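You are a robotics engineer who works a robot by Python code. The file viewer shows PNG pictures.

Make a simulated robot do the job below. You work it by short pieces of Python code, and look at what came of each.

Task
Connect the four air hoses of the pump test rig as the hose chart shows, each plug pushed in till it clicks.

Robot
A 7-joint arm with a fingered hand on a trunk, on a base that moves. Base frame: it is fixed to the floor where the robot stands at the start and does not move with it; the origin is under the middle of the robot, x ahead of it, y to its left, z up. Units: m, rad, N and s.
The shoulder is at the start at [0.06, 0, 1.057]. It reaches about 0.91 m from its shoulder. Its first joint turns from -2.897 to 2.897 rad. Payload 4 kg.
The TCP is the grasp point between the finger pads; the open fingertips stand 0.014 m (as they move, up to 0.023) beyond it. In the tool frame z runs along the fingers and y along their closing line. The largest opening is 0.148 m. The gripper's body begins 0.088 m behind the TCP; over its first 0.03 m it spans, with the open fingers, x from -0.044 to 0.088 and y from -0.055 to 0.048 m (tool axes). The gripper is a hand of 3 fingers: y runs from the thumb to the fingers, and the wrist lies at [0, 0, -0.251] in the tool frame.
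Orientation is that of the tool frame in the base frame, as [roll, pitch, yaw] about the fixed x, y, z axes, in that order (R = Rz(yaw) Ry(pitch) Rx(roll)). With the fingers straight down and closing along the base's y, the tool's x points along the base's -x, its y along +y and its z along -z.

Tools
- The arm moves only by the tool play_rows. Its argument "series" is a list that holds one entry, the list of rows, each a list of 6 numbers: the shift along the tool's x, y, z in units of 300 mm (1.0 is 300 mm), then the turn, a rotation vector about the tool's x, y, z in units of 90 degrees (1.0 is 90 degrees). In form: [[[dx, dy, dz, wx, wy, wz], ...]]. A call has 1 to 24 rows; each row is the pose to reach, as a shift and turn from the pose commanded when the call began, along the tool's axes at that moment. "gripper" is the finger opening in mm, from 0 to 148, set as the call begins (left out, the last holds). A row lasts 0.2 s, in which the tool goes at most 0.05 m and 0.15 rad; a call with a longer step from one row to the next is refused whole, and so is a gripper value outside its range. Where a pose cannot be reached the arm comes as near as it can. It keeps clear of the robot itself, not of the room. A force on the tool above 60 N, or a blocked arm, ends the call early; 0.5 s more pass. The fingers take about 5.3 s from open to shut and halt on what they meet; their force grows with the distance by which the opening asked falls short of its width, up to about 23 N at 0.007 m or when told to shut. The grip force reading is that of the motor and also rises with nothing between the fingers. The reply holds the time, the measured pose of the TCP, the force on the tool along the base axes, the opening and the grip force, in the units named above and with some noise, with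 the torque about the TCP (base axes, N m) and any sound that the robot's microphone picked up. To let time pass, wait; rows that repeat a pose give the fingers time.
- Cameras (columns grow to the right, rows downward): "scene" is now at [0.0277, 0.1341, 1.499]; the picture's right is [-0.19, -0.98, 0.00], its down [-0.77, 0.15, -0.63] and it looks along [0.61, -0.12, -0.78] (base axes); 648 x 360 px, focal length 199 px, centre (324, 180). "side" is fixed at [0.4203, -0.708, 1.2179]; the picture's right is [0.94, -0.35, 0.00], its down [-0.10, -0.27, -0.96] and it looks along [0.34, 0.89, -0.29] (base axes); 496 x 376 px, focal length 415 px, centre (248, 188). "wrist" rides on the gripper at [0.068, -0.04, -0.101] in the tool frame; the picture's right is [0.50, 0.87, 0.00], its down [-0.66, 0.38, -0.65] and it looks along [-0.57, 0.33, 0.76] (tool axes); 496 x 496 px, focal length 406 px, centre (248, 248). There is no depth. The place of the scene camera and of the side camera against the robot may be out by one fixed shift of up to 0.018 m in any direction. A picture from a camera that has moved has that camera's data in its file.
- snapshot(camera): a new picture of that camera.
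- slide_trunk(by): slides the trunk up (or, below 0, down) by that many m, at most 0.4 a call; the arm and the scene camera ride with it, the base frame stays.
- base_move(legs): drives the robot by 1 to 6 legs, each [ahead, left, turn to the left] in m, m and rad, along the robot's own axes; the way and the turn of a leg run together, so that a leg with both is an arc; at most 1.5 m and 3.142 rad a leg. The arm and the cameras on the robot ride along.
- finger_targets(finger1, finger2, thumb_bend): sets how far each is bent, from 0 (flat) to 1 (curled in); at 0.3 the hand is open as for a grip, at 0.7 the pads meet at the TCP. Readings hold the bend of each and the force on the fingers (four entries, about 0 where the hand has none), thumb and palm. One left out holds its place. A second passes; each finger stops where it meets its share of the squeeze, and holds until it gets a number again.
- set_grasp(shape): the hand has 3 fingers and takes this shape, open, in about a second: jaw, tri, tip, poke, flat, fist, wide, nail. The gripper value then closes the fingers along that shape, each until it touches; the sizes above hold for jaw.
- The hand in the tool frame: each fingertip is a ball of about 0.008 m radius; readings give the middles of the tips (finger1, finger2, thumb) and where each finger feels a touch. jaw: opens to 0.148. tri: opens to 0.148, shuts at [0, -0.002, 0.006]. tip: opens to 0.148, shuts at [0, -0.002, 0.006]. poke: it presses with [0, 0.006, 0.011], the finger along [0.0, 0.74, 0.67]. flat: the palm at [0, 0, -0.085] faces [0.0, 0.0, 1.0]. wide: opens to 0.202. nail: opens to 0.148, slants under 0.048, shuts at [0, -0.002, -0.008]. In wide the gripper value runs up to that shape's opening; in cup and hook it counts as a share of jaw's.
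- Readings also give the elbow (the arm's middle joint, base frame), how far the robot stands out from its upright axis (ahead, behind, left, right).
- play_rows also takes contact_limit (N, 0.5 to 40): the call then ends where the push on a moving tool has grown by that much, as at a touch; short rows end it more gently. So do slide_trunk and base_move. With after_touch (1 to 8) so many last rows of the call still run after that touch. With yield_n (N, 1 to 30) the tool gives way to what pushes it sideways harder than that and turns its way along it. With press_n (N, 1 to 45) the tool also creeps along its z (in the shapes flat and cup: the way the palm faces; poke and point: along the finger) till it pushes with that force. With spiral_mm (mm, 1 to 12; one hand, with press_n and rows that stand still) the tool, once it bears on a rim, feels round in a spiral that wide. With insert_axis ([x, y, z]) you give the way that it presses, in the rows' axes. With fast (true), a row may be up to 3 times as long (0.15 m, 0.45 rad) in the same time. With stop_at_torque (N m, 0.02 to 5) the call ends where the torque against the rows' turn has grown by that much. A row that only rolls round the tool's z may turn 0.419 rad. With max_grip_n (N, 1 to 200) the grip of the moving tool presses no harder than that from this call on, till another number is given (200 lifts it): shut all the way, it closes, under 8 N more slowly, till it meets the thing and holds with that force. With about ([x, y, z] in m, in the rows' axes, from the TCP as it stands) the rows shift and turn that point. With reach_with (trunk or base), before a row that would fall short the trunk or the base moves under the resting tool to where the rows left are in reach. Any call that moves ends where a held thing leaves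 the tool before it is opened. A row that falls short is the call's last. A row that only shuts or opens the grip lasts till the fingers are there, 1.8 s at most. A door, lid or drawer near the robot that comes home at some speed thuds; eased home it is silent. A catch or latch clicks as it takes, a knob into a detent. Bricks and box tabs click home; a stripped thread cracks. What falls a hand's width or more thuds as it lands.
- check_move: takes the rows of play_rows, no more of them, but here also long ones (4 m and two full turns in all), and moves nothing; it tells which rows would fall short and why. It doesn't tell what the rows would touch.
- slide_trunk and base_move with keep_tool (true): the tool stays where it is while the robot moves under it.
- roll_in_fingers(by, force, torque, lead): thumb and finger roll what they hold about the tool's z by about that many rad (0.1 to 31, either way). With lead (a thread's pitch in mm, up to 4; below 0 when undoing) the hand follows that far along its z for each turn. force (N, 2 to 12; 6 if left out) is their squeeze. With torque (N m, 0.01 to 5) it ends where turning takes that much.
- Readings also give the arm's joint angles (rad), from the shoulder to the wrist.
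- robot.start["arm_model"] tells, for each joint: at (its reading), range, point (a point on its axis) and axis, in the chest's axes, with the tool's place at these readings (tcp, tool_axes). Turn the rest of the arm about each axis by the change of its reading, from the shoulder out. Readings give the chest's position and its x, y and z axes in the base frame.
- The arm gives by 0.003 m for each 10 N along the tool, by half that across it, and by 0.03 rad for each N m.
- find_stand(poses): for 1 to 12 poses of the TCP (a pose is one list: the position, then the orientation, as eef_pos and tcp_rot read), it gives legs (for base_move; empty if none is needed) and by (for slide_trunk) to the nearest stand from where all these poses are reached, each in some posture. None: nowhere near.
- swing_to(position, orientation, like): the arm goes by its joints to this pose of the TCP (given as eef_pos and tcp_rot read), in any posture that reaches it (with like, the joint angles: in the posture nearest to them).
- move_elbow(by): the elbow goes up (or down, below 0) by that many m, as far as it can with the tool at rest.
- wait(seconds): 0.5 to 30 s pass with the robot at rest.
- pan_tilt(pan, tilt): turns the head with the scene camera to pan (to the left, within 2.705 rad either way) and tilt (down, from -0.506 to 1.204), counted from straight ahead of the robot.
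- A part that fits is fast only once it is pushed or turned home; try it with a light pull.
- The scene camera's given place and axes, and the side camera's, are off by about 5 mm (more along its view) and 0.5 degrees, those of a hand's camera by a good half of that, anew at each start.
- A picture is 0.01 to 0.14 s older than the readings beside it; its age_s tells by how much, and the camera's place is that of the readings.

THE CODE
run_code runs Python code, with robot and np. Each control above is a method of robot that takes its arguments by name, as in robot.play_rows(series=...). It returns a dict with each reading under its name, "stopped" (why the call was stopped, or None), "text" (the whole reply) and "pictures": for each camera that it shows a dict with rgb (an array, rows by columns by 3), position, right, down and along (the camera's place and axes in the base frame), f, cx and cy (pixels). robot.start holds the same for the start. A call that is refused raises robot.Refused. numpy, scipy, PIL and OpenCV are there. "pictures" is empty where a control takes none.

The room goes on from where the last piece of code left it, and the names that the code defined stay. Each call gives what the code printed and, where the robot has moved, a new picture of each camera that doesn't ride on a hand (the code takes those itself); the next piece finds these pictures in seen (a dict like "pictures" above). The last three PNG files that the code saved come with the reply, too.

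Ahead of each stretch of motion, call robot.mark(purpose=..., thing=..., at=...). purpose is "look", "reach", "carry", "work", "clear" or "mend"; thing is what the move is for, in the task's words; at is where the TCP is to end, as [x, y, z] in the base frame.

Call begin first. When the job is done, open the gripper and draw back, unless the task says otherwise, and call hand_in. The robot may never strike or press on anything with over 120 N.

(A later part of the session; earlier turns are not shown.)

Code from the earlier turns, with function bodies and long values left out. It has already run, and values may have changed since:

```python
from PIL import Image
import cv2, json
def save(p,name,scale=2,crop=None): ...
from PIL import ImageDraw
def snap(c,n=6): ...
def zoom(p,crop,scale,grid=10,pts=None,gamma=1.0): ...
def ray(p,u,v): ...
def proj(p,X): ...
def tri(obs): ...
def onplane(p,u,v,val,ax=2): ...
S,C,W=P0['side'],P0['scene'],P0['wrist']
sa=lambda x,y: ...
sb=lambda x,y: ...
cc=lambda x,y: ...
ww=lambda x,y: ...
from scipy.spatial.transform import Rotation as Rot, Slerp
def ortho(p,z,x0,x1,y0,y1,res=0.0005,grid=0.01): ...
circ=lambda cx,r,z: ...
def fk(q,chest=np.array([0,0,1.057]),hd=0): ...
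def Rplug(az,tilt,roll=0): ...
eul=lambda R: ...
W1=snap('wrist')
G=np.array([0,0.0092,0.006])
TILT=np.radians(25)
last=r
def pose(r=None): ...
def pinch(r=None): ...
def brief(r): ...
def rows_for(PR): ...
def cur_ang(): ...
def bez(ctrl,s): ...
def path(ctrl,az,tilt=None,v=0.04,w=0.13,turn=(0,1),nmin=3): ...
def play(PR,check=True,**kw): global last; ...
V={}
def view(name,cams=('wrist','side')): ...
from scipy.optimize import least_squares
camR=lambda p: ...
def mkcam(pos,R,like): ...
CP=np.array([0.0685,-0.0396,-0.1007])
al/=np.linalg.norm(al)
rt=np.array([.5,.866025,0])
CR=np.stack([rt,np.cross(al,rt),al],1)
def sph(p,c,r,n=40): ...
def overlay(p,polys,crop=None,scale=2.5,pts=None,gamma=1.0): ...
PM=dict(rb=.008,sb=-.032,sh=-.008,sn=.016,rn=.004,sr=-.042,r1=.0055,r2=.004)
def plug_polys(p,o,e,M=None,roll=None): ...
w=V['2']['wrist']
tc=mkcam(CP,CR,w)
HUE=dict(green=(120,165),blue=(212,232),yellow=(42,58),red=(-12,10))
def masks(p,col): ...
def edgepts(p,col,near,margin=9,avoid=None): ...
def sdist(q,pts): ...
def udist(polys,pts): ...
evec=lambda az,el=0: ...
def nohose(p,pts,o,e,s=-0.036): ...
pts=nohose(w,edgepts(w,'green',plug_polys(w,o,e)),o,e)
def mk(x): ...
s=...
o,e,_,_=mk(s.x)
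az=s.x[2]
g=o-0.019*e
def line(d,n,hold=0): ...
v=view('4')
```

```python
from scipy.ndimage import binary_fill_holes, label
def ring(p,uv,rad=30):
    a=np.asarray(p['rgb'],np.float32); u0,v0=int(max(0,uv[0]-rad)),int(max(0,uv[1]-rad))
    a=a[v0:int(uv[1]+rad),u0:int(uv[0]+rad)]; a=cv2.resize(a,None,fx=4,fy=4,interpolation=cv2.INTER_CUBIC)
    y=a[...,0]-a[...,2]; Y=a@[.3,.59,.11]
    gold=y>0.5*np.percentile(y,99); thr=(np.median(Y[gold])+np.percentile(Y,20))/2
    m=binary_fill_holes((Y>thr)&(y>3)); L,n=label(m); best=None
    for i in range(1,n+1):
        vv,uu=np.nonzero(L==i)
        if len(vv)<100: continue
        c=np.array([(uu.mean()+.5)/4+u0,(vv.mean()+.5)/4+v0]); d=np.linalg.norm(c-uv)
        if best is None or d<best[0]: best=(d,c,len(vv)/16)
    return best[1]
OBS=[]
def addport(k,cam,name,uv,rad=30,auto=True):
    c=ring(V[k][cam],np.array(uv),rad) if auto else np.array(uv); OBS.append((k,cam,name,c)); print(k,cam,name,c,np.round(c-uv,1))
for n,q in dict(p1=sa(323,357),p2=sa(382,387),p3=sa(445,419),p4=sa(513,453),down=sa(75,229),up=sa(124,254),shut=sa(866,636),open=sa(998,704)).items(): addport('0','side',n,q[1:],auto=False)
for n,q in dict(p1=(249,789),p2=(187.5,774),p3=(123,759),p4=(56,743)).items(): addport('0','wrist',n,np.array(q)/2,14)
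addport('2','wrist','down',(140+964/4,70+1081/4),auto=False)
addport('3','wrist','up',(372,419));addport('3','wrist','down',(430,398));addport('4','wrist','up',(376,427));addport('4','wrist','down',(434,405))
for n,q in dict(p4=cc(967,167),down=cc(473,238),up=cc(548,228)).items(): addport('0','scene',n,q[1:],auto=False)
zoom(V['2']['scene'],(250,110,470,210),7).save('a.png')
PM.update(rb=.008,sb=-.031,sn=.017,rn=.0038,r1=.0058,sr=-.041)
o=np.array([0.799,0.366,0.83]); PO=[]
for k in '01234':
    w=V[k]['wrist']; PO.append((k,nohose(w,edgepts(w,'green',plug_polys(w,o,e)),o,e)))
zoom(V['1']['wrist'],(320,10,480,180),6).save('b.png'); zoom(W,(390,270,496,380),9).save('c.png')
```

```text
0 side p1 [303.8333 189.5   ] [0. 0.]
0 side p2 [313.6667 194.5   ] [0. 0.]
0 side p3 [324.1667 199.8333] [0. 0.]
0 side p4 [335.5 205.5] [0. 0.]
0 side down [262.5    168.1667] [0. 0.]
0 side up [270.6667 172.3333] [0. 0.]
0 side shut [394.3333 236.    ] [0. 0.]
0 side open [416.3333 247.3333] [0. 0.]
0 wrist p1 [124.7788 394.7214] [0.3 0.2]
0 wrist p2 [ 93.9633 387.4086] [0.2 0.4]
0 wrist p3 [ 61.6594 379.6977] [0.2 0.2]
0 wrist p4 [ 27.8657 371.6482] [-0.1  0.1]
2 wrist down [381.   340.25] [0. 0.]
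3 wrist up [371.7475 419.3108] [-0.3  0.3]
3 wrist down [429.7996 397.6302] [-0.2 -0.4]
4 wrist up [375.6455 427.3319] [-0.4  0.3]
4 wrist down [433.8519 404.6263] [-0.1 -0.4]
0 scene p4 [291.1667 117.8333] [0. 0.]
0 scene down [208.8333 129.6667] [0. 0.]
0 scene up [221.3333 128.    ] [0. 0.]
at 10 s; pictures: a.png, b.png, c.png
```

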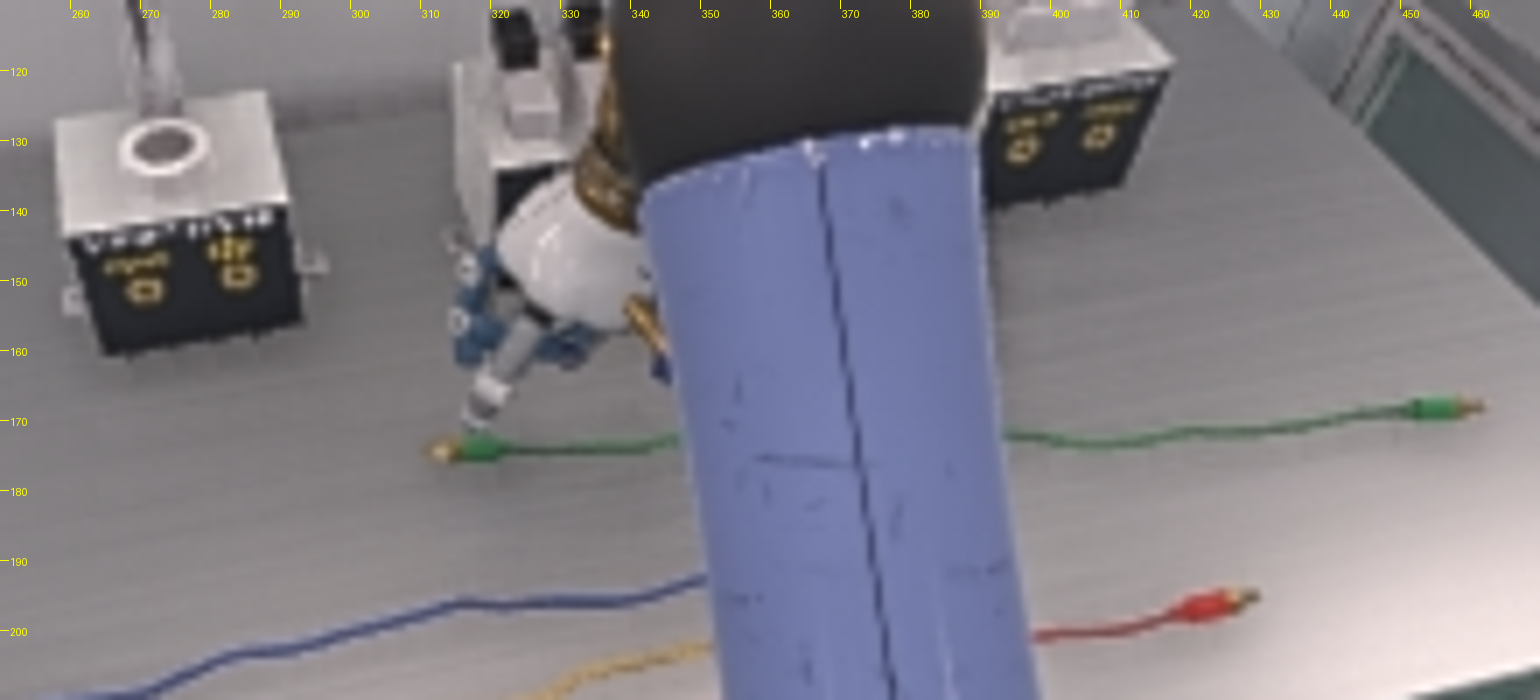

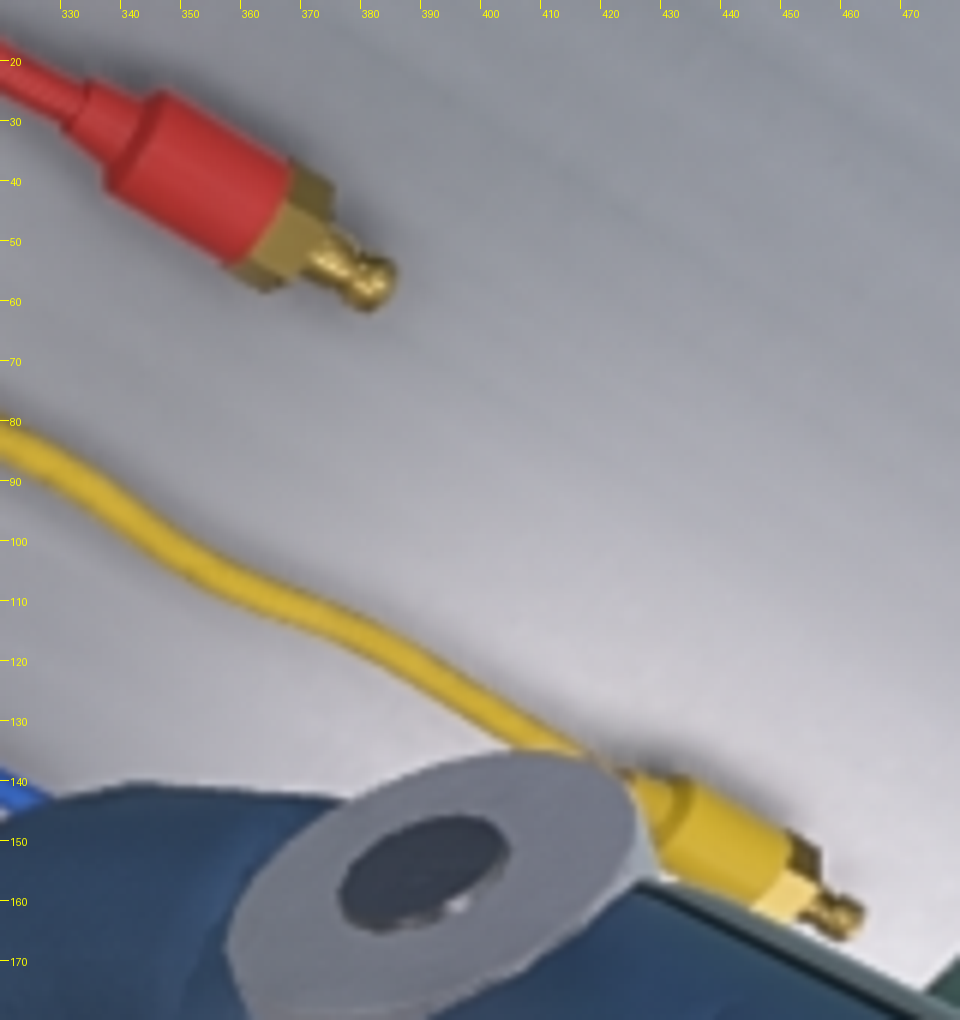

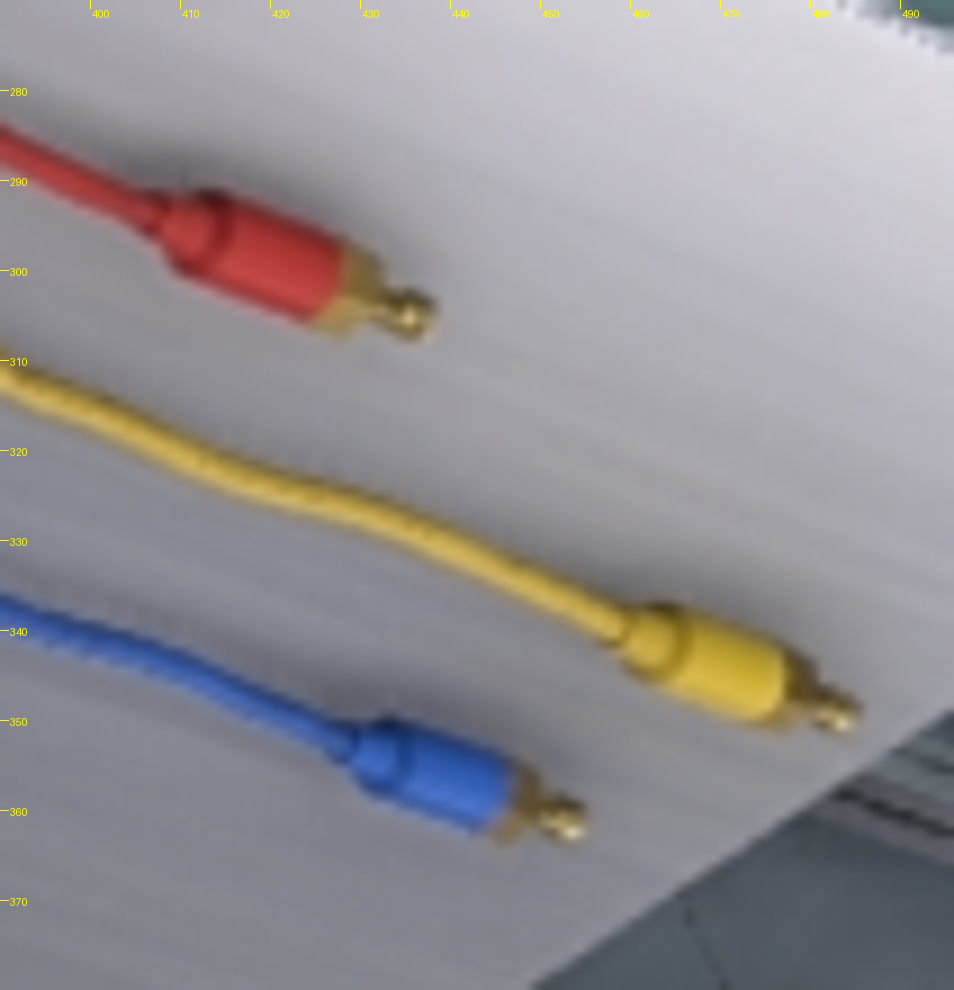

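```python
c2=lambda x,y:(250+x/7,110+y/7)
for k,cam,n,uv in [('1','wrist','redLk',(320+372/6,10+283/6)),('0','wrist','redLk',(390+410/9,270+315/9)),('0','scene','redLk',cc(330,636)[1:]),
 ('1','wrist','yelLk',(320+842/6,10+917/6)),('0','wrist','yelLk',(390+838/9,270+712/9)),('0','scene','yelLk',cc(108,626)[1:]),
 ('0','wrist','bluLk',(390+565/9,270+818/9)),('0','scene','bluLk',cc(156,565)[1:]),
 ('0','side','yelRk',sb(484,522)[1:]),('0','wrist','yelRk',(44,181)),('0','side','bluRk',sb(650,513)[1:]),('0','wrist','bluRk',(20.5,213)),
 ('0','side','redRk',sb(538,740)[1:]),('2','scene','redRk',c2(1248,597)),('0','scene','redRk',cc(1281,457)[1:]),('0','side','grnRk',sb(1268,1106)[1:]),('2','scene','grnRk',c2(1474,407)),
 ('2','scene','down',c2(145,291)),('2','scene','up',c2(238,275)),('2','scene','shut',c2(1022,150)),('2','scene','open',c2(1098,136)),
 ('2','scene','gk',c2(434,451)),('0','scene','gk',cc(688,358)[1:]),('0','side','gb',sb(633,224)[1:])]: OBS.append((k,cam,n,np.array(uv)))
HOBS=[('0',0,(40,114.4)),('0',1,(114.4,111.6)),('0',2,(77,121.2)),('1',0,(100+365/7,703/7)),('1',1,(100+495/7,700/7)),('4',0,(205+371/12,150+638/12)),('4',1,(205+583/12,150+627/12))]
X=dict(wrist=np.zeros(6),side=np.zeros(6),scene=np.zeros(6),yaw=np.array([0.058]),zp=np.array([0.875]),zt=np.array([0.83]),vb=np.array([0.96,0.2]),st=np.array([0.94,0.516]),cg=np.array([0.98,-0.106]),sp=np.array([.05,.06]),gp=np.array([0.799,0.366,1.45]),pm=np.array([.008,-.031,.017]),fs=np.zeros(1))
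for k,cam,n,uv in OBS:
    if len(n)==5 and n[-1]=='k': X[n]=onplane(V[k][cam],*uv,0.83)[:2]
def ports(X):
    l=np.array([-np.sin(X['yaw'][0]),np.cos(X['yaw'][0]),0]); c=lambda n:np.r_[X[n],X['zp']]; a,b=X['sp']
    return dict(p1=c('vb')+1.5*a*l,p2=c('vb')+.5*a*l,p3=c('vb')-.5*a*l,p4=c('vb')-1.5*a*l,down=c('st')+b/2*l,up=c('st')-b/2*l,shut=c('cg')+b/2*l,open=c('cg')-b/2*l)
def toolpose(v):
    "mean of the TCP reading and of what the wrist camera's reading implies"
    if 'tp' not in v:
        p,R=pose(v['r']); w=v['wrist']; R2=camR(w)@CR.T; Rm=Rot.from_matrix(np.array([R,R2])).mean([.65,.35]).as_matrix()
        v['tp']=(0.5*p+0.5*(w['position']-Rm@CP),Rm)
    return v['tp']
rv=lambda x:Rot.from_rotvec(x).as_matrix()
def toolcam(X,like): 
    c=mkcam(CP+CR@X['wrist'][:3],CR@rv(X['wrist'][3:]),like); c['f']=like['f']*(1+X['fs'][0]); return c
def tpose(k,X):
    p,R=toolpose(V[k]); d=X.get('n'+k,np.zeros(6)); return p+d[:3],rv(d[3:])@R
def cam(k,c,X):
    w=V[k][c]
    if c=='wrist':
        p,R=tpose(k,X); t=toolcam(X,w); return mkcam(p+R@t['position'],R@camR(t),t)
    R=camR(w); return mkcam(w['position']+R@X[c][:3],R@rv(X[c][3:]),w)
EXTRA=[]
def resid(X,show=False):
    P=ports(X); o=np.r_[X['gp'][:2],X['zt']]; e=evec(X['gp'][2]); P['gk']=o+.0135*e; P['gb']=o-.0195*e; out=[]; cc_={}
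    def cm(k,c):
        if (k,c) not in cc_: cc_[k,c]=cam(k,c,X)
        return cc_[k,c]
    for k,c,n,uv in OBS:
        d=proj(cm(k,c),P[n] if n in P else np.r_[X[n],X['zt']])-uv; out.append(d/(0.3 if n in P else 0.5))
        if show and np.abs(d).max()>0.7: print(k,c,n,d)
    for k,i,uv in HOBS:
        p,R=tpose(k,X); d=proj(cm('0','side'),p+R@V[k]['r']['fingertips'][i])-uv; out.append(d/.6)
        if show and np.abs(d).max()>0.7: print('hand',k,i,d)
    M=dict(PM,rb=X['pm'][0],sb=X['pm'][1],sn=X['pm'][2],sr=X['pm'][1]-.01)
    for k,pts in PO:
        d=udist(plug_polys(cm(k,'wrist'),o,e,M,0.03),pts[::3])+.6; out.append(np.tanh(d/1.2)*1.2/1.0)
        if show: print('plug',k,np.round([d.mean(),d.std()],2))
    out+= [X['wrist']/[.002,.002,.004,.004,.004,.004],X['side']/[.012,.012,.015,.008,.008,.008],X['scene']/[.012,.012,.015,.008,.008,.008],(X['zt']-.8298)/.0006,X['fs']/.002,(X['sp']-[.05,.06])/.001]
    nx=evec(X['yaw'][0])[:2]; out.append([(X['st']-X['vb'])@nx/.003,(X['cg']-X['vb'])@nx/.003])
    for k in X:
        if k[0]=='n': out.append(X[k]/[.0005,.0005,.0005,.0013,.0013,.0013])
    for f in EXTRA: out.append(f(X))
    return np.concatenate(out)
def solve():
    global X,PORT
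    for k in {o[0] for o in OBS if o[1]=='wrist'}: X.setdefault('n'+k,np.zeros(6))
    ks=list(X); ix=np.cumsum([0]+[len(X[k]) for k in ks]); un=lambda x:{k:x[a:b] for k,a,b in zip(ks,ix[:-1],ix[1:])}
    s=least_squares(lambda x:resid(un(x)),np.concatenate([X[k] for k in ks]),x_scale=.001,loss='soft_l1',f_scale=2,max_nfev=20)
    X=un(s.x); sd=un(np.sqrt(np.diag(np.linalg.inv(s.jac.T@s.jac)))); resid(X,True); print('cost',s.cost)
    for k in ks:
        if k[0]!='n' and k[-1]!='k': print(k,X[k],'+-',sd[k])
    PORT=ports(X)
solve(); print(PORT)
p,R=tpose('4',X); print('shoulder in tool',R.T@(np.r_[X['gp'][:2],X['zt']]-p), 'pinch',p+R@G)
```

```text
0 scene redRk [ 1.0115 -0.4021]
0 side gb [0.289  1.2089]
plug 0 [0.14 0.5 ]
plug 1 [0.11 0.5 ]
plug 2 [-0.05  0.54]
plug 3 [-0.26  1.01]
plug 4 [-0.16  1.45]
cost 61.01268586104384
wrist [-0.      0.0004  0.0025  0.0008 -0.0006 -0.0016] +- [0.0013 0.0009 0.0017 0.0018 0.0014 0.0019]
side [-0.0131  0.001  -0.0059  0.0026  0.0023 -0.0032] +- [0.003  0.0018 0.0025 0.0016 0.0025 0.002 ]
scene [ 0.0004  0.0002 -0.0119 -0.0082  0.0038 -0.0049] +- [0.0038 0.0039 0.0021 0.004  0.003  0.0017]
yaw [0.0624] +- [0.0049]
zp [0.876] +- [0.0007]
zt [0.8298] +- [0.0005]
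vb [0.9519 0.2034] +- [0.0015 0.0018]
st [0.9335 0.5145] +- [0.0013 0.0018]
cg [ 0.9702 -0.106 ] +- [0.0021 0.0021]
sp [0.0499 0.0605] +- [0.0002 0.0004]
gp [0.8008 0.3651 1.4466] +- [0.0012 0.0017 0.0039]
pm [ 0.0075 -0.0306  0.017 ] +- [0.0001 0.0003 0.0003]
fs [0.0015] +- [0.0019]
{'p1': array([0.9473, 0.2781, 0.876 ]), 'p2': array([0.9504, 0.2283, 0.876 ]), 'p3': array([0.9535, 0.1785, 0.876 ]), 'p4': array([0.9566, 0.1286, 0.876 ]), 'down': array([0.9316, 0.5447, 0.876 ]), 'up': array([0.9354, 0.4844, 0.876 ]), 'shut': array([ 0.9683, -0.0759,  0.876 ]), 'open': array([ 0.9721, -0.1362,  0.876 ])}
shoulder in tool [-0.002   0.0253  0.0115] pinch [0.7967 0.3485 0.828 ]
at 10 s; pictures: none, as the robot has not moved
```

```python
e=evec(X['gp'][2]); g=np.r_[X['gp'][:2],X['zt']]-0.0188*e; d=g-(p+R@G); d[2]=0.0022; print(d)
play(line(d,1),check=False)
def fingers(b,th=None):
    global last
    kw={} if th is None else dict(thumb_bend=th)
    last=robot.finger_targets(finger1=b,finger2=b,**kw); brief(last); print('grip',last['grip_force'],last['grip_width'])
fingers(0.67)
v=view('5'); save(v['wrist'],'a.png',2)
```

```text
[ 0.0017 -0.0021  0.0022]
t 10.5 stop stopped in row 1: the held thing left the tool; the commanded pose is now the measured one | pinch [0.7987 0.3462 0.8304] az 1.445 F [-0.1, 0.3, -0.7] bend [0.59, 0.59, 0.99] ff [0.1, 0.1, 0.1, 0.1, 0.0, 0.1]
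    fingertips: [[0.0248, 0.0148, 0.0056], [-0.0251, 0.0137, 0.006], [-0.0007, 0.0275, -0.0376]]
    joint angles: [-0.045, 0.798, -0.26, 1.607, 0.808, 0.937, -2.131]
    joints allow a turn about the tool's z of: [5.236, -2.094]
    stopped in row 1: the held thing left the tool; the commanded pose is now the measured one
t 11.8 stop None | pinch [0.7979 0.3482 0.833 ] az 1.446 F [-0.05, 0.54, 1.91] bend [0.66, 0.66, 1.0] ff [8.2, 7.9, 0.1, 0.0, 0.1, 0.0]
    fingertips: [[0.0132, 0.0054, 0.0073], [-0.0131, 0.0061, 0.0066], [-0.0007, 0.0275, -0.0376]]
    touch: [[0.0093, 0.0049, 0.0099], [-0.008, 0.0048, 0.0092], -]
    joint angles: [-0.045, 0.796, -0.258, 1.607, 0.808, 0.941, -2.131]
grip 8.3 0.0373
at 12 s; pictures: scene, side, a.png
```

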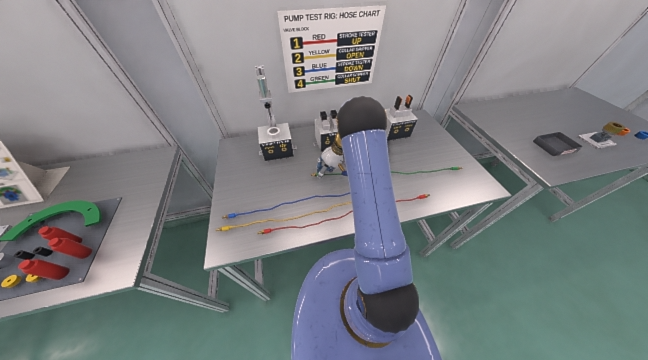

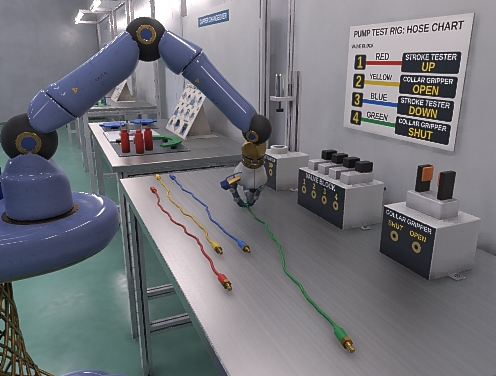

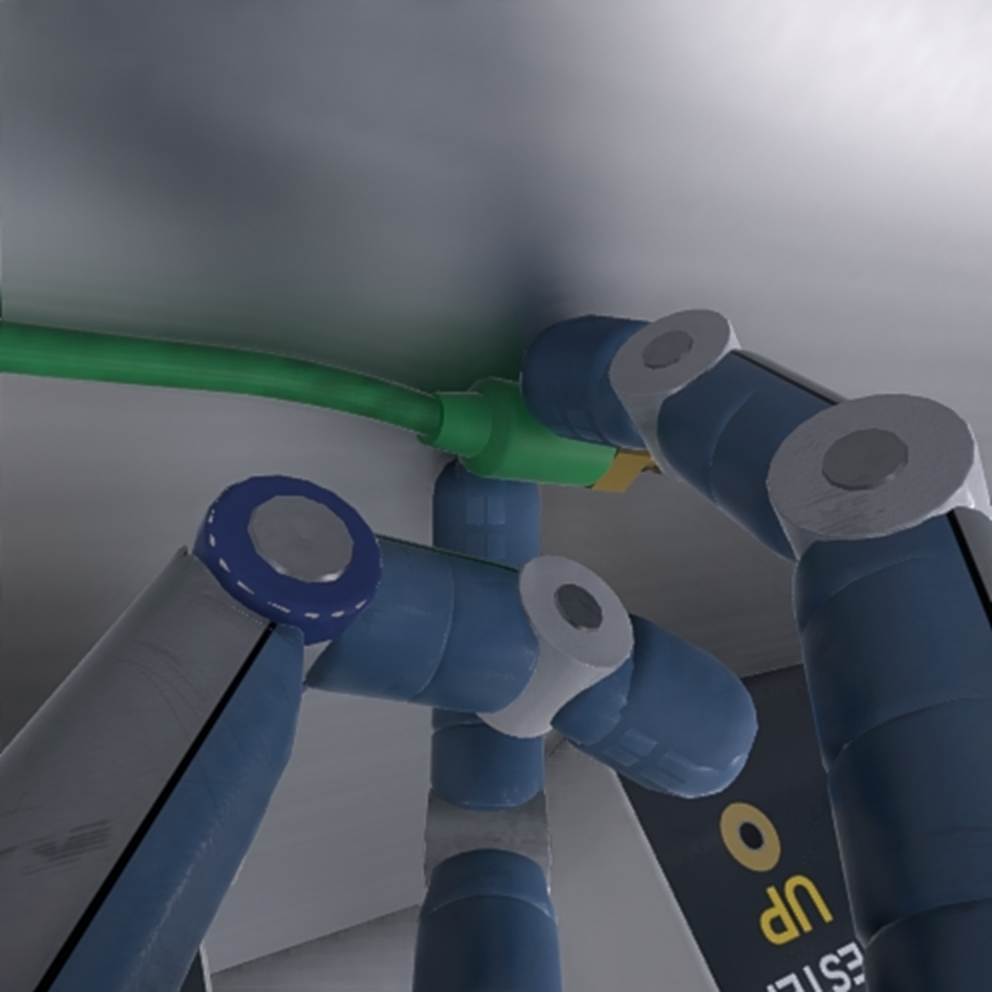

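```python
PM.update(rb=.0076,sb=-.0306,sn=.017,sr=-.0406)
RT=Rplug(0,TILT)   # tool -> level frame (x along the plug, y left, z up), origin at G
def handcam(w):
    t=toolcam(X,w); return mkcam(RT@(t['position']-G),RT@camR(t),t)
def inhand(k,col,x0=None,name='a.png',prior=True):
    v=V[k]; c=handcam(v['wrist']); tips=(np.array(v['r']['fingertips'])[:2]-G)@RT.T; mid=tips.mean(0)
    x=np.array(x0 if x0 is not None else [0.017,0,-0.003,0,0,0.03])
    for mg in (14,6):
        o,e=x[:3],evec(x[3],x[4]); pts=nohose(c,edgepts2(c,col,plug_polys(c,o,e),mg),o,e)
        def f(x):
            o,e=x[:3],evec(x[3],x[4]); q=o+e*(mid[0]-o[0])/e[0]
            return np.r_[(udist(plug_polys(c,o,e,PM,x[5]),pts)+.6)/1.5,(q[1]-mid[1])/.0003,(q[2]-mid[2])/.003,x[3]/.02]
        s=min([least_squares(f,np.r_[x[:5],ph],loss='soft_l1',f_scale=.7,x_scale=[.001]*3+[.02,.02,.2]) for ph in (0,.35,.7)],key=lambda s:s.cost); x=s.x
    o,e=x[:3],evec(x[3],x[4]); print('in hand: shoulder',o,'yaw,pitch',x[3:5],'tips mid',mid,'tip',o+PM['sn']*e,'cost %.1f n %d'%(s.cost,len(pts)))
    overlay(c,plug_polys(c,o,e,PM,x[5]),(180,140,400,310),6).save(name); return x
def edgepts2(p,col,near,margin):
    "outline points of the plug, without those where the near finger hides it"
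    c,br,fing=masks(p,col); m=cv2.morphologyEx((c|br).astype(np.uint8),cv2.MORPH_CLOSE,np.ones((3,3),np.uint8))
    roi=np.zeros_like(m)
    for q in near: cv2.fillConvexPoly(roi,np.round(q-.5).astype(np.int32),1)
    roi=cv2.dilate(roi,np.ones((2*margin+1,)*2,np.uint8)); m=binary_fill_holes(m&cv2.dilate(roi,np.ones((9,9),np.uint8))).astype(np.uint8)
    big=cv2.resize(cv2.GaussianBlur(m.astype(np.float32),(0,0),.7),None,fx=4,fy=4)
    cs,_=cv2.findContours((big>.5).astype(np.uint8),cv2.RETR_EXTERNAL,cv2.CHAIN_APPROX_NONE)
    pts=(np.vstack([x[:,0] for x in cs if len(x)>60])[::4]+.5)/4
    f=np.zeros_like(m); cv2.fillPoly(f,[np.array([(252,150),(252,200),(262,218),(285,228),(319,230),(330,244),(400,300),(400,150)],np.int32)],1)
    i=pts.astype(int); return pts[(roi[i[:,1],i[:,0]]>0)&(f[i[:,1],i[:,0]]==0)]
x5=inhand('5','green',name='b.png')
YAW=X['yaw'][0]; N=evec(YAW); tgt=PORT['p4']-N*(0.034+0.03)+[0,0,0.003]
robot.mark(purpose='carry',thing='green hose plug to valve block port 4',at=[float(x) for x in tgt-Rplug(YAW,TILT)@G])
PR=path([pinch()+[0,0,0.09],tgt-N*0.08+[0,0,0.02]],YAW,turn=(0.12,1))
play(PR)
v=view('6'); x6=inhand('6','green',x5); save(v['wrist'],'c.png',2)
```

```text
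in hand: shoulder [0.001  0.0114 0.007 ] yaw,pitch [-0.1821 -0.1931] tips mid [-0.0027  0.     -0.0023] tip [0.0174 0.0083 0.0038] cost 45.3 n 126
check: every row is in reach
fingertips at the last pose, as now bent (base frame): [[0.81, 0.13, 0.895], [0.812, 0.105, 0.895], [0.812, 0.118, 0.945]]
t 12.8 stop stopped in row 4: the held thing left the tool; the commanded pose is now the measured one | pinch [0.7996 0.3264 0.8742] az 1.242 F [0.4, -0.6, -0.1] bend [0.67, 0.67, 1.0] ff [0.0, 0.0, 0.1, 0.0, 0.0, 0.1]
    fingertips: [[0.0114, 0.0071, 0.006], [-0.0121, 0.0068, 0.0062], [-0.0001, 0.0274, -0.0407]]
    joint angles: [-0.052, 0.674, -0.304, 1.693, 0.829, 0.909, -1.979]
    joints allow a turn about the tool's z of: [5.236, -2.443]
    stopped in row 4: the held thing left the tool; the commanded pose is now the measured one
Traceback (most recent call last):
  File "code15", line 33, in <module>
    v=view('6'); x6=inhand('6','green',x5); save(v['wrist'],'c.png',2)
                    ~~~~~~^^^^^^^^^^^^^^^^
  File "code15", line 10, in inhand
    o,e=x[:3],evec(x[3],x[4]); pts=nohose(c,edgepts2(c,col,plug_polys(c,o,e),mg),o,e)
                                            ~~~~~~~~^^^^^^^^^^^^^^^^^^^^^^^^^^^^
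  File "code15", line 25, in edgepts2
    pts=(np.vstack([x[:,0] for x in cs if len(x)>60])[::4]+.5)/4
         ~~~~~~~~~^^^^^^^^^^^^^^^^^^^^^^^^^^^^^^^^^^^
ValueError: need at least one array to concatenate
at 13 s; pictures: scene, side, b.png
```

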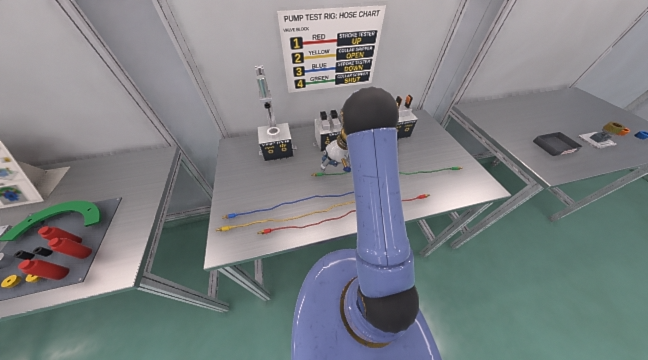

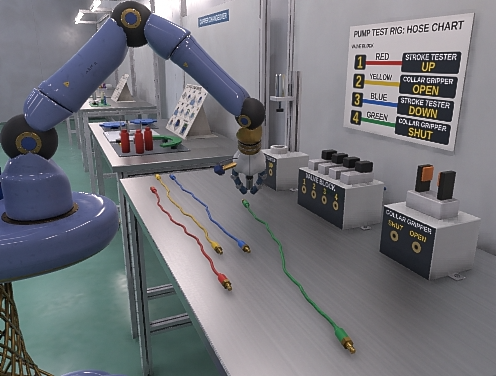

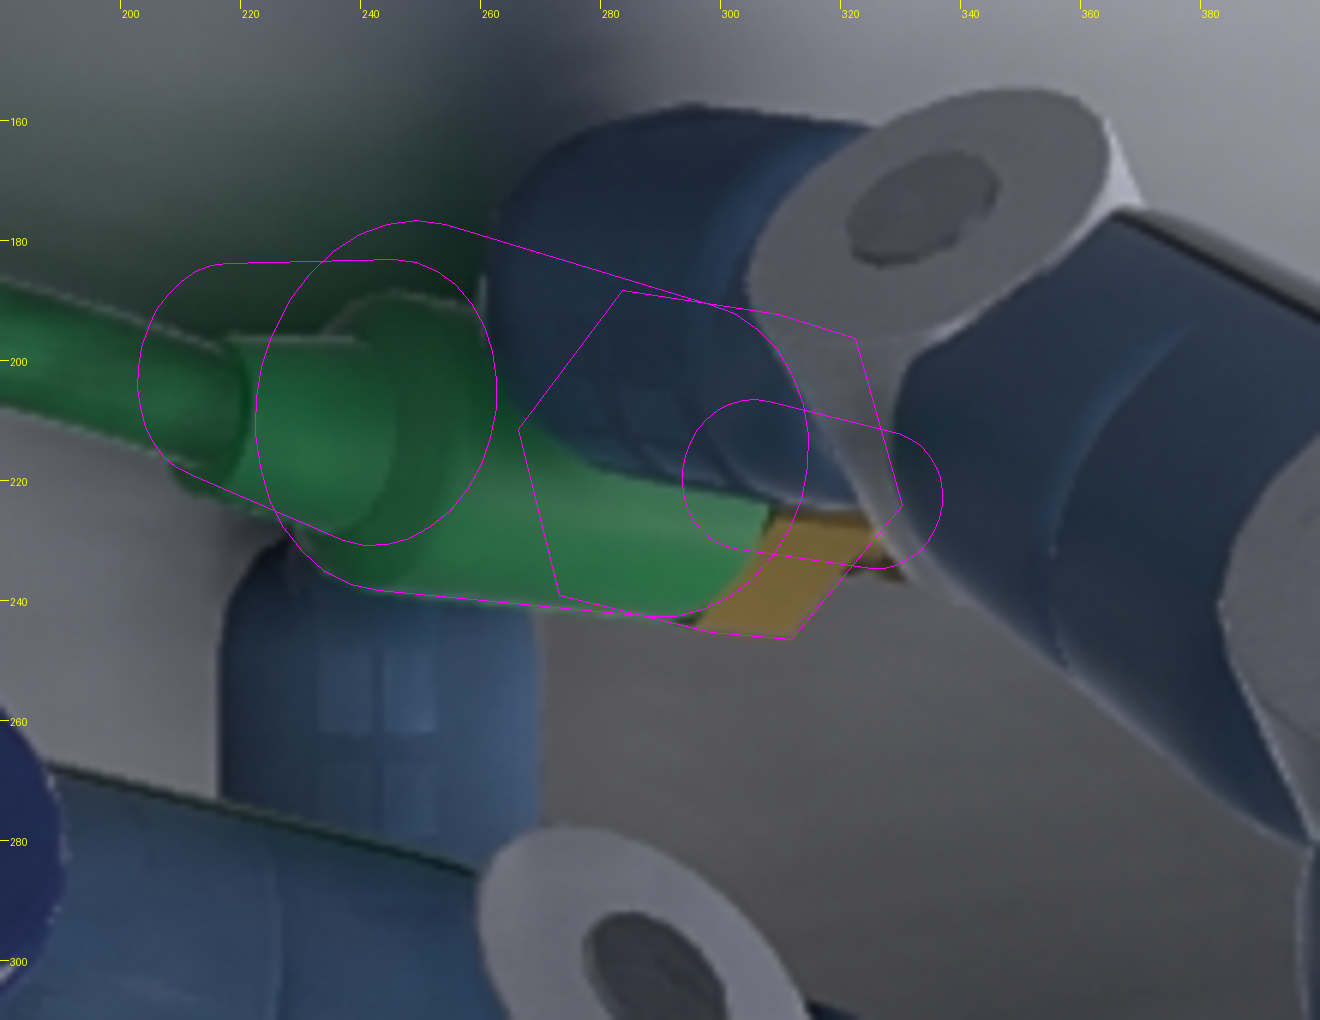

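```python
v=V['5']; c=handcam(v['wrist']); tips=(np.array(v['r']['fingertips'])[:2]-G)@RT.T; print(tips)
ims=[overlay(c,plug_polys(c,np.array([0.018,0,z]),evec(0),PM,0.03)+[sph(c,t,.008) for t in tips],(190,145,370,290),4,gamma=.7) for z in (-0.002,-0.004,-0.006)]
def hcat(ims):
    o=Image.new('RGB',(sum(i.width for i in ims),max(i.height for i in ims)));x=0
    for i in ims: o.paste(i,(x,0));x+=i.width
    return o
hcat(ims[1:]).save('a.png')
hcat([zoom(V[k]['side'],(225,185,265,215),16,gamma=.7) for k in '45']).save('b.png')
save(V['6']['wrist'],'c.png',2)
for k in '3456':
    rr=V[k]['r']; ca=np.array(rr['chest axes']); p,R,_=fk(rr['joint angles'],np.array(rr['chest position']),np.arctan2(ca[0,1],ca[0,0])); w=V[k]['wrist']
    print(k,pinch(rr),p+R@G,w['position']+pose(rr)[1]@(G-CP),rr['chest position'])
```

```text
[[-0.0029  0.0132 -0.0028]
 [-0.0026 -0.0131 -0.0019]]
3 [0.7971 0.3481 0.8327] [0.797  0.3488 0.835 ] [0.7963 0.3471 0.834 ] [0.2174, 0.2968, 1.0578]
4 [0.7964 0.3491 0.8279] [0.7967 0.3497 0.829 ] [0.7971 0.3482 0.8278] [0.2174, 0.2967, 1.0578]
5 [0.7979 0.3482 0.833 ] [0.7982 0.3486 0.8332] [0.8002 0.3476 0.8322] [0.2171, 0.2969, 1.0578]
6 [0.7996 0.3264 0.8742] [0.7999 0.3281 0.8746] [0.7994 0.3273 0.8724] [0.2172, 0.2967, 1.0578]
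at 13 s; pictures: a.png, b.png, c.png
```

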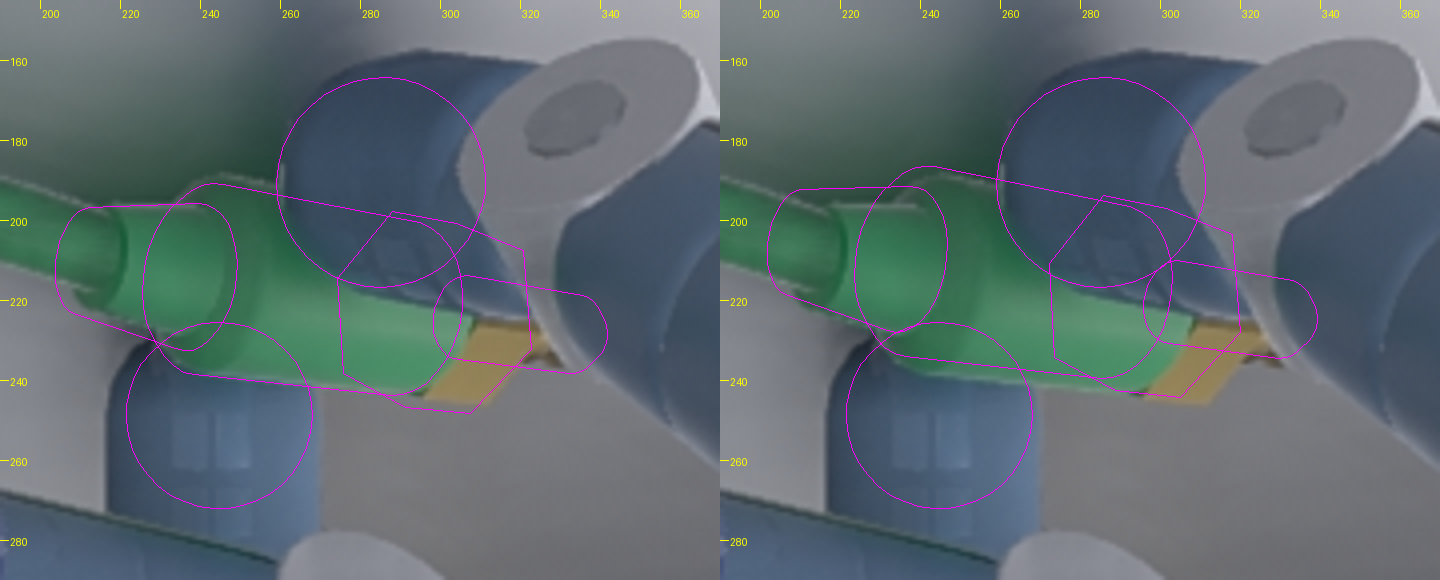

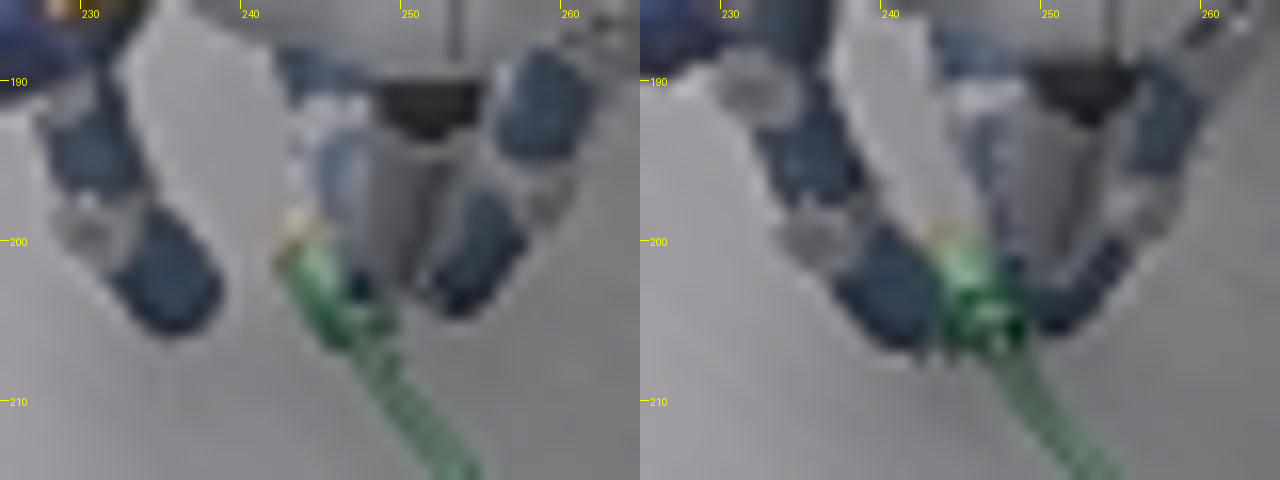

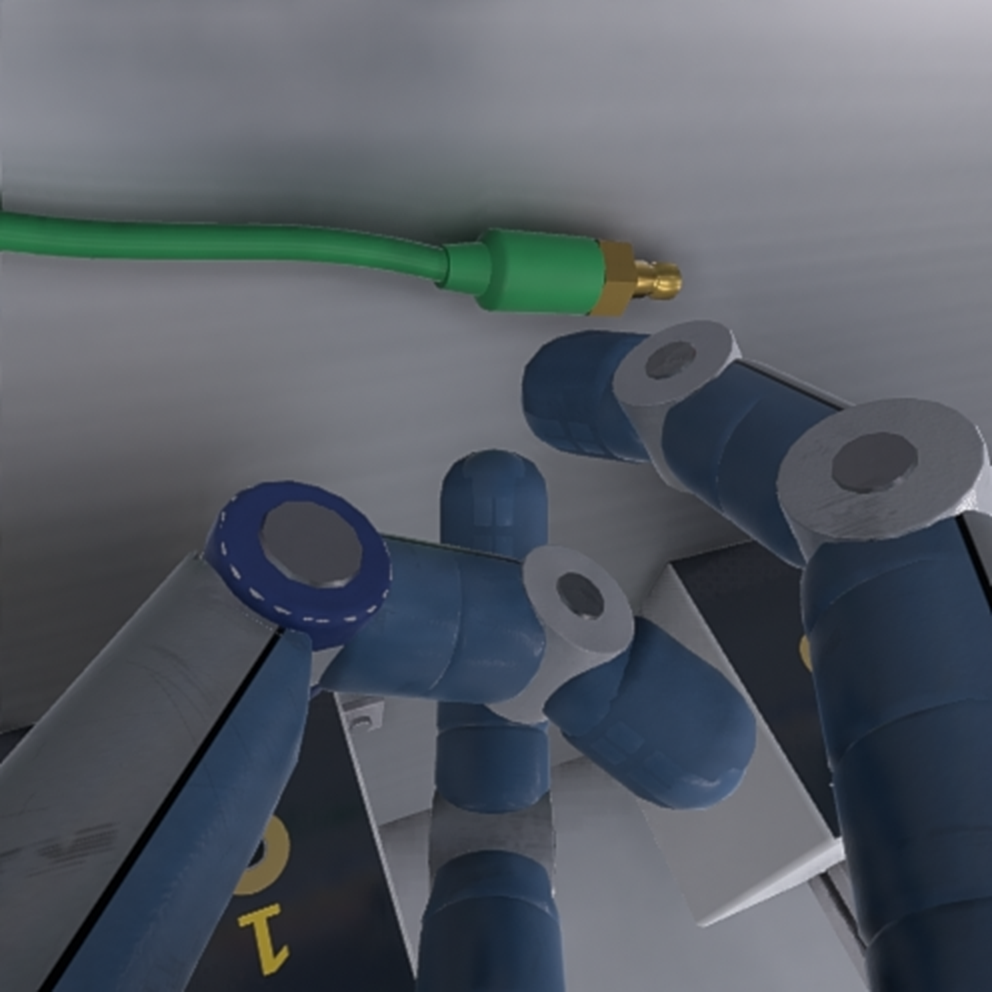

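```python
print(V['5']['r']['text'])
def masks(p,col):
    a=np.asarray(p['rgb'],np.float32)/255; h,s,v=cv2.split(cv2.cvtColor(a,cv2.COLOR_RGB2HSV))
    h=np.where(h>300,h-360,h); ch=s*v*255
    c=(h>HUE[col][0])&(h<HUE[col][1])&(s>(0.56 if col=='blue' else 0.36))&(ch>dict(green=36,blue=60,yellow=65,red=60)[col])
    br=(h>18)&(h<62)&(s>0.30)&(ch>24)
    fing=(h>195)&(h<250)&(s>0.25)&~c
    return c,br,fing
def ontable(k,col,o,az,name='a.png',z=None,mgs=(14,6)):
    c=cam(k,'wrist',X); z=z or X['zt'][0]; x=np.r_[o[:2],az,0.03]
    for mg in mgs:
        o,e=np.r_[x[:2],z],evec(x[2]); pts=nohose(c,edgepts(c,col,plug_polys(c,o,e),mg),o,e)
        f=lambda x:udist(plug_polys(c,np.r_[x[:2],z],evec(x[2]),PM,x[3]),pts)+.6
        s=min([least_squares(f,np.r_[x[:3],ph],loss='cauchy' if mg<8 else 'soft_l1',f_scale=.7,x_scale=[.001,.001,.02,.2]) for ph in (0,.35,.7)],key=lambda s:s.cost); x=s.x
    o,e=np.r_[x[:2],z],evec(x[2]); uv=proj(c,o-0.012*e).astype(int)
    overlay(c,plug_polys(c,o,e,PM,x[3]),(uv[0]-100,uv[1]-70,uv[0]+100,uv[1]+70),5).save(name)
    print('on table',o,'az %.3f roll %.2f cost %.1f n %d'%(x[2],x[3],s.cost,len(pts))); return o,x[2]
for k in '2346': o6,a6=ontable(k,'green',X['gp'],X['gp'][2],'a.png' if k=='6' else 'b.png')
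x5=inhand('5','green',[.02,0,-.004,0,0,0],name='c.png')
```

```text
time: 11.8
eef_pos: [0.7965, 0.3374, 0.8345]
tcp_rot: [2.703, 0.001, 3.017]
force: [0.1, 1.4, 3.9]
mean force: [-0.05, 0.54, 1.91]
moment: [0.05, 0.02, -0.03]
grip_width: 0.0373
grip_force: 8.3
shape: fingers
bend: [0.66, 0.66, 1.0]
finger forces: [8.2, 7.9, 0.1, 0.0, 0.1, 0.0]
fingertips: [[0.0132, 0.0054, 0.0073], [-0.0131, 0.0061, 0.0066], [-0.0007, 0.0275, -0.0376]]
touch: [[0.0093, 0.0049, 0.0099], [-0.008, 0.0048, 0.0092], -]
joint angles: [-0.045, 0.796, -0.258, 1.607, 0.808, 0.941, -2.131]
elbow: [0.5402, 0.3024, 1.2667]
trunk travel left (down, up): [-0.492, 0.098]
robot x, y, heading: [0.2164, 0.2954, 0.012]
stands out: [0.633, 0.339, 0.324, 0.305]
chest position: [0.2171, 0.2969, 1.0578]
chest axes: [[1.0, 0.0077, 0.0002], [-0.0077, 1.0, -0.0002], [-0.0002, 0.0002, 1.0]]
head pan, tilt: [-0.192, 0.895]
on table [0.8008 0.3652 0.8298] az 1.446 roll 1.08 cost 23.0 n 227
on table [0.801  0.3653 0.8298] az 1.456 roll -0.13 cost 68.1 n 257
on table [0.8012 0.3656 0.8298] az 1.470 roll 0.87 cost 76.7 n 249
on table [0.7983 0.3623 0.8298] az 1.462 roll -0.02 cost 34.0 n 243
in hand: shoulder [ 0.0223 -0.0013 -0.0066] yaw,pitch [-0.0127 -0.0608] tips mid [-0.0027  0.     -0.0023] tip [ 0.0393 -0.0016 -0.0076] cost 17.6 n 110
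at 13 s; pictures: b.png, a.png, c.png
```

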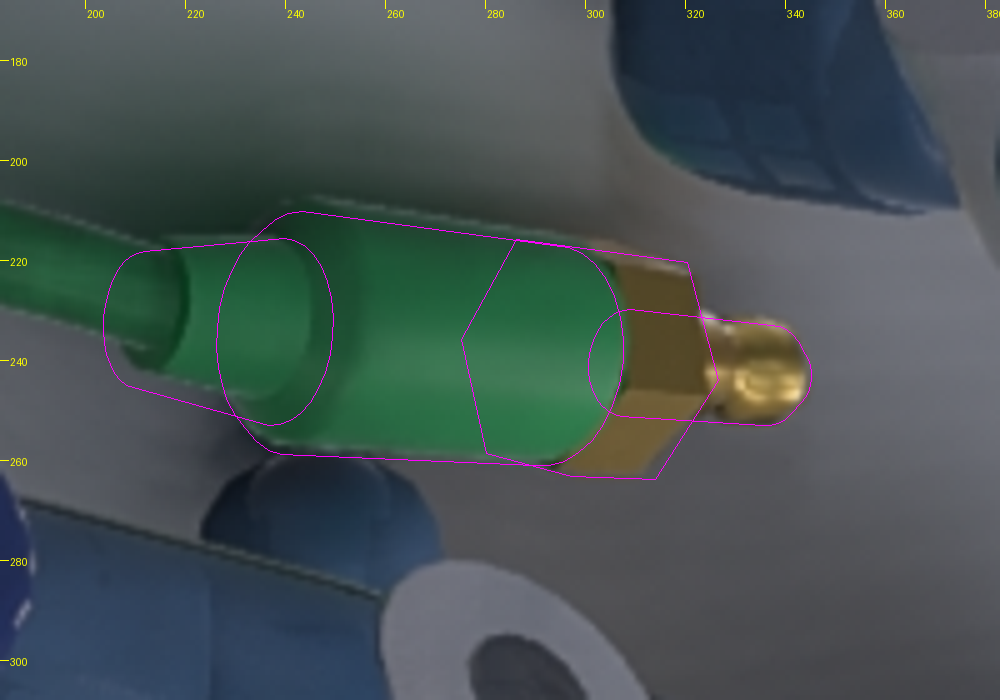

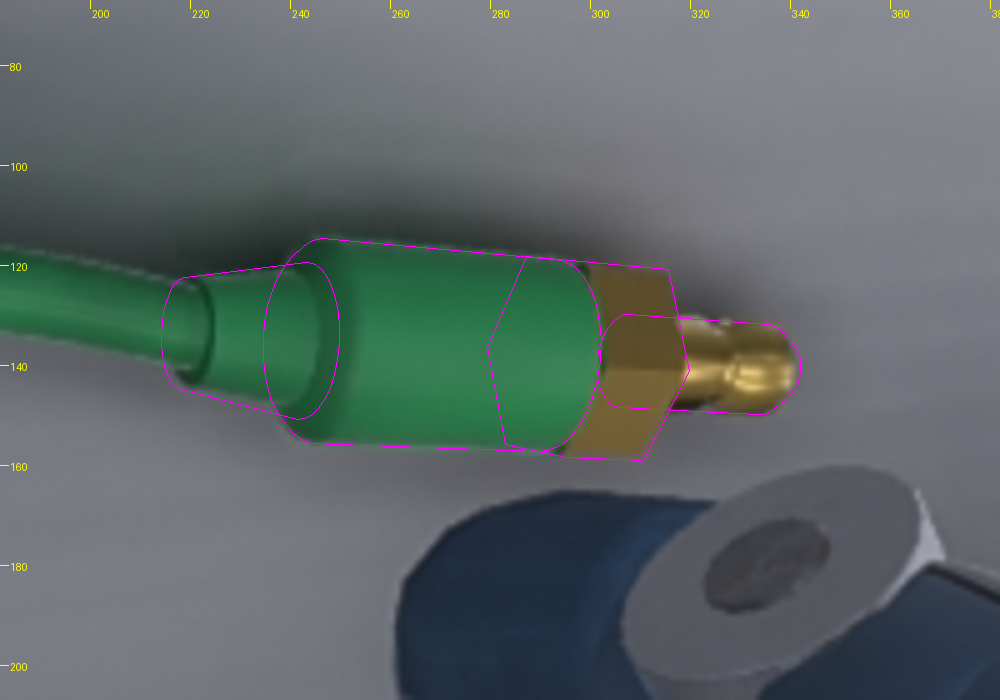

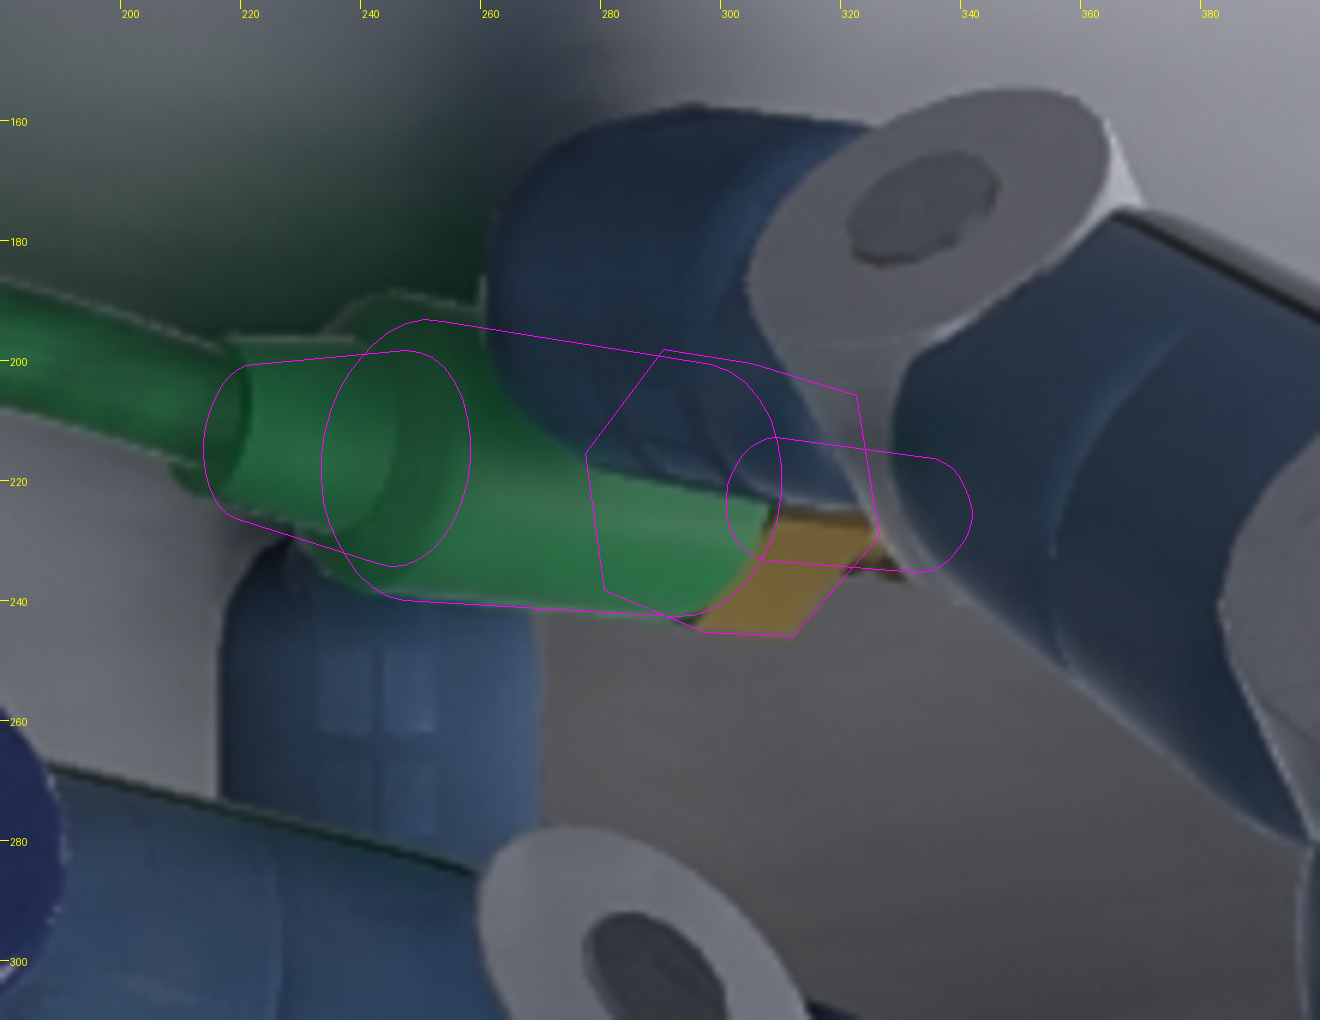

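```python
robot.mark(purpose='mend',thing='left plug of the green hose',at=[0.795,0.33,0.86])
last=robot.set_grasp(shape='nail'); brief(last)
e=evec(a6); g=o6-0.019*e
PR=path([g+[0,0,0.025]],a6,tilt=np.radians(15),nmin=8)
play(PR,check=False,gripper=40); print(last['grip_width'],last['shape'])
v=view('7'); save(v['wrist'],'a.png',2); zoom(v['side'],(205,140,290,215),12).save('c.png')
```

```text
t 13.7 stop None | pinch [0.7999 0.3266 0.8737] az 1.242 F [-0.7, -0.4, -1.1] bend [0.31, 0.31, 0.33] ff [0.0, 0.0, 0.1, 0.0, 0.0, 0.0]
    fingertips: [[0.0702, 0.0403, 0.0071], [-0.0681, 0.0404, 0.0079], [0.0001, -0.0776, 0.0064]]
    joint angles: [-0.052, 0.675, -0.304, 1.693, 0.829, 0.909, -1.979]
t 15.9 stop None | pinch [0.7959 0.3447 0.8537] az 1.461 F [-1.2, 0.4, -0.2] bend [0.65, 0.65, 0.5] ff [0.0, 0.1, 0.1, 0.0, 0.0, 0.0]
    fingertips: [[0.0221, 0.0132, -0.0085], [-0.0228, 0.0128, -0.0093], [0.0003, -0.0289, -0.0055]]
    joint angles: [-0.18, 0.735, -0.342, 1.6, 0.628, 0.93, -1.936]
    joints allow a turn about the tool's z of: [5.236, -2.269]
0.0468 nail
at 16 s; pictures: scene, side, a.png, c.png
```

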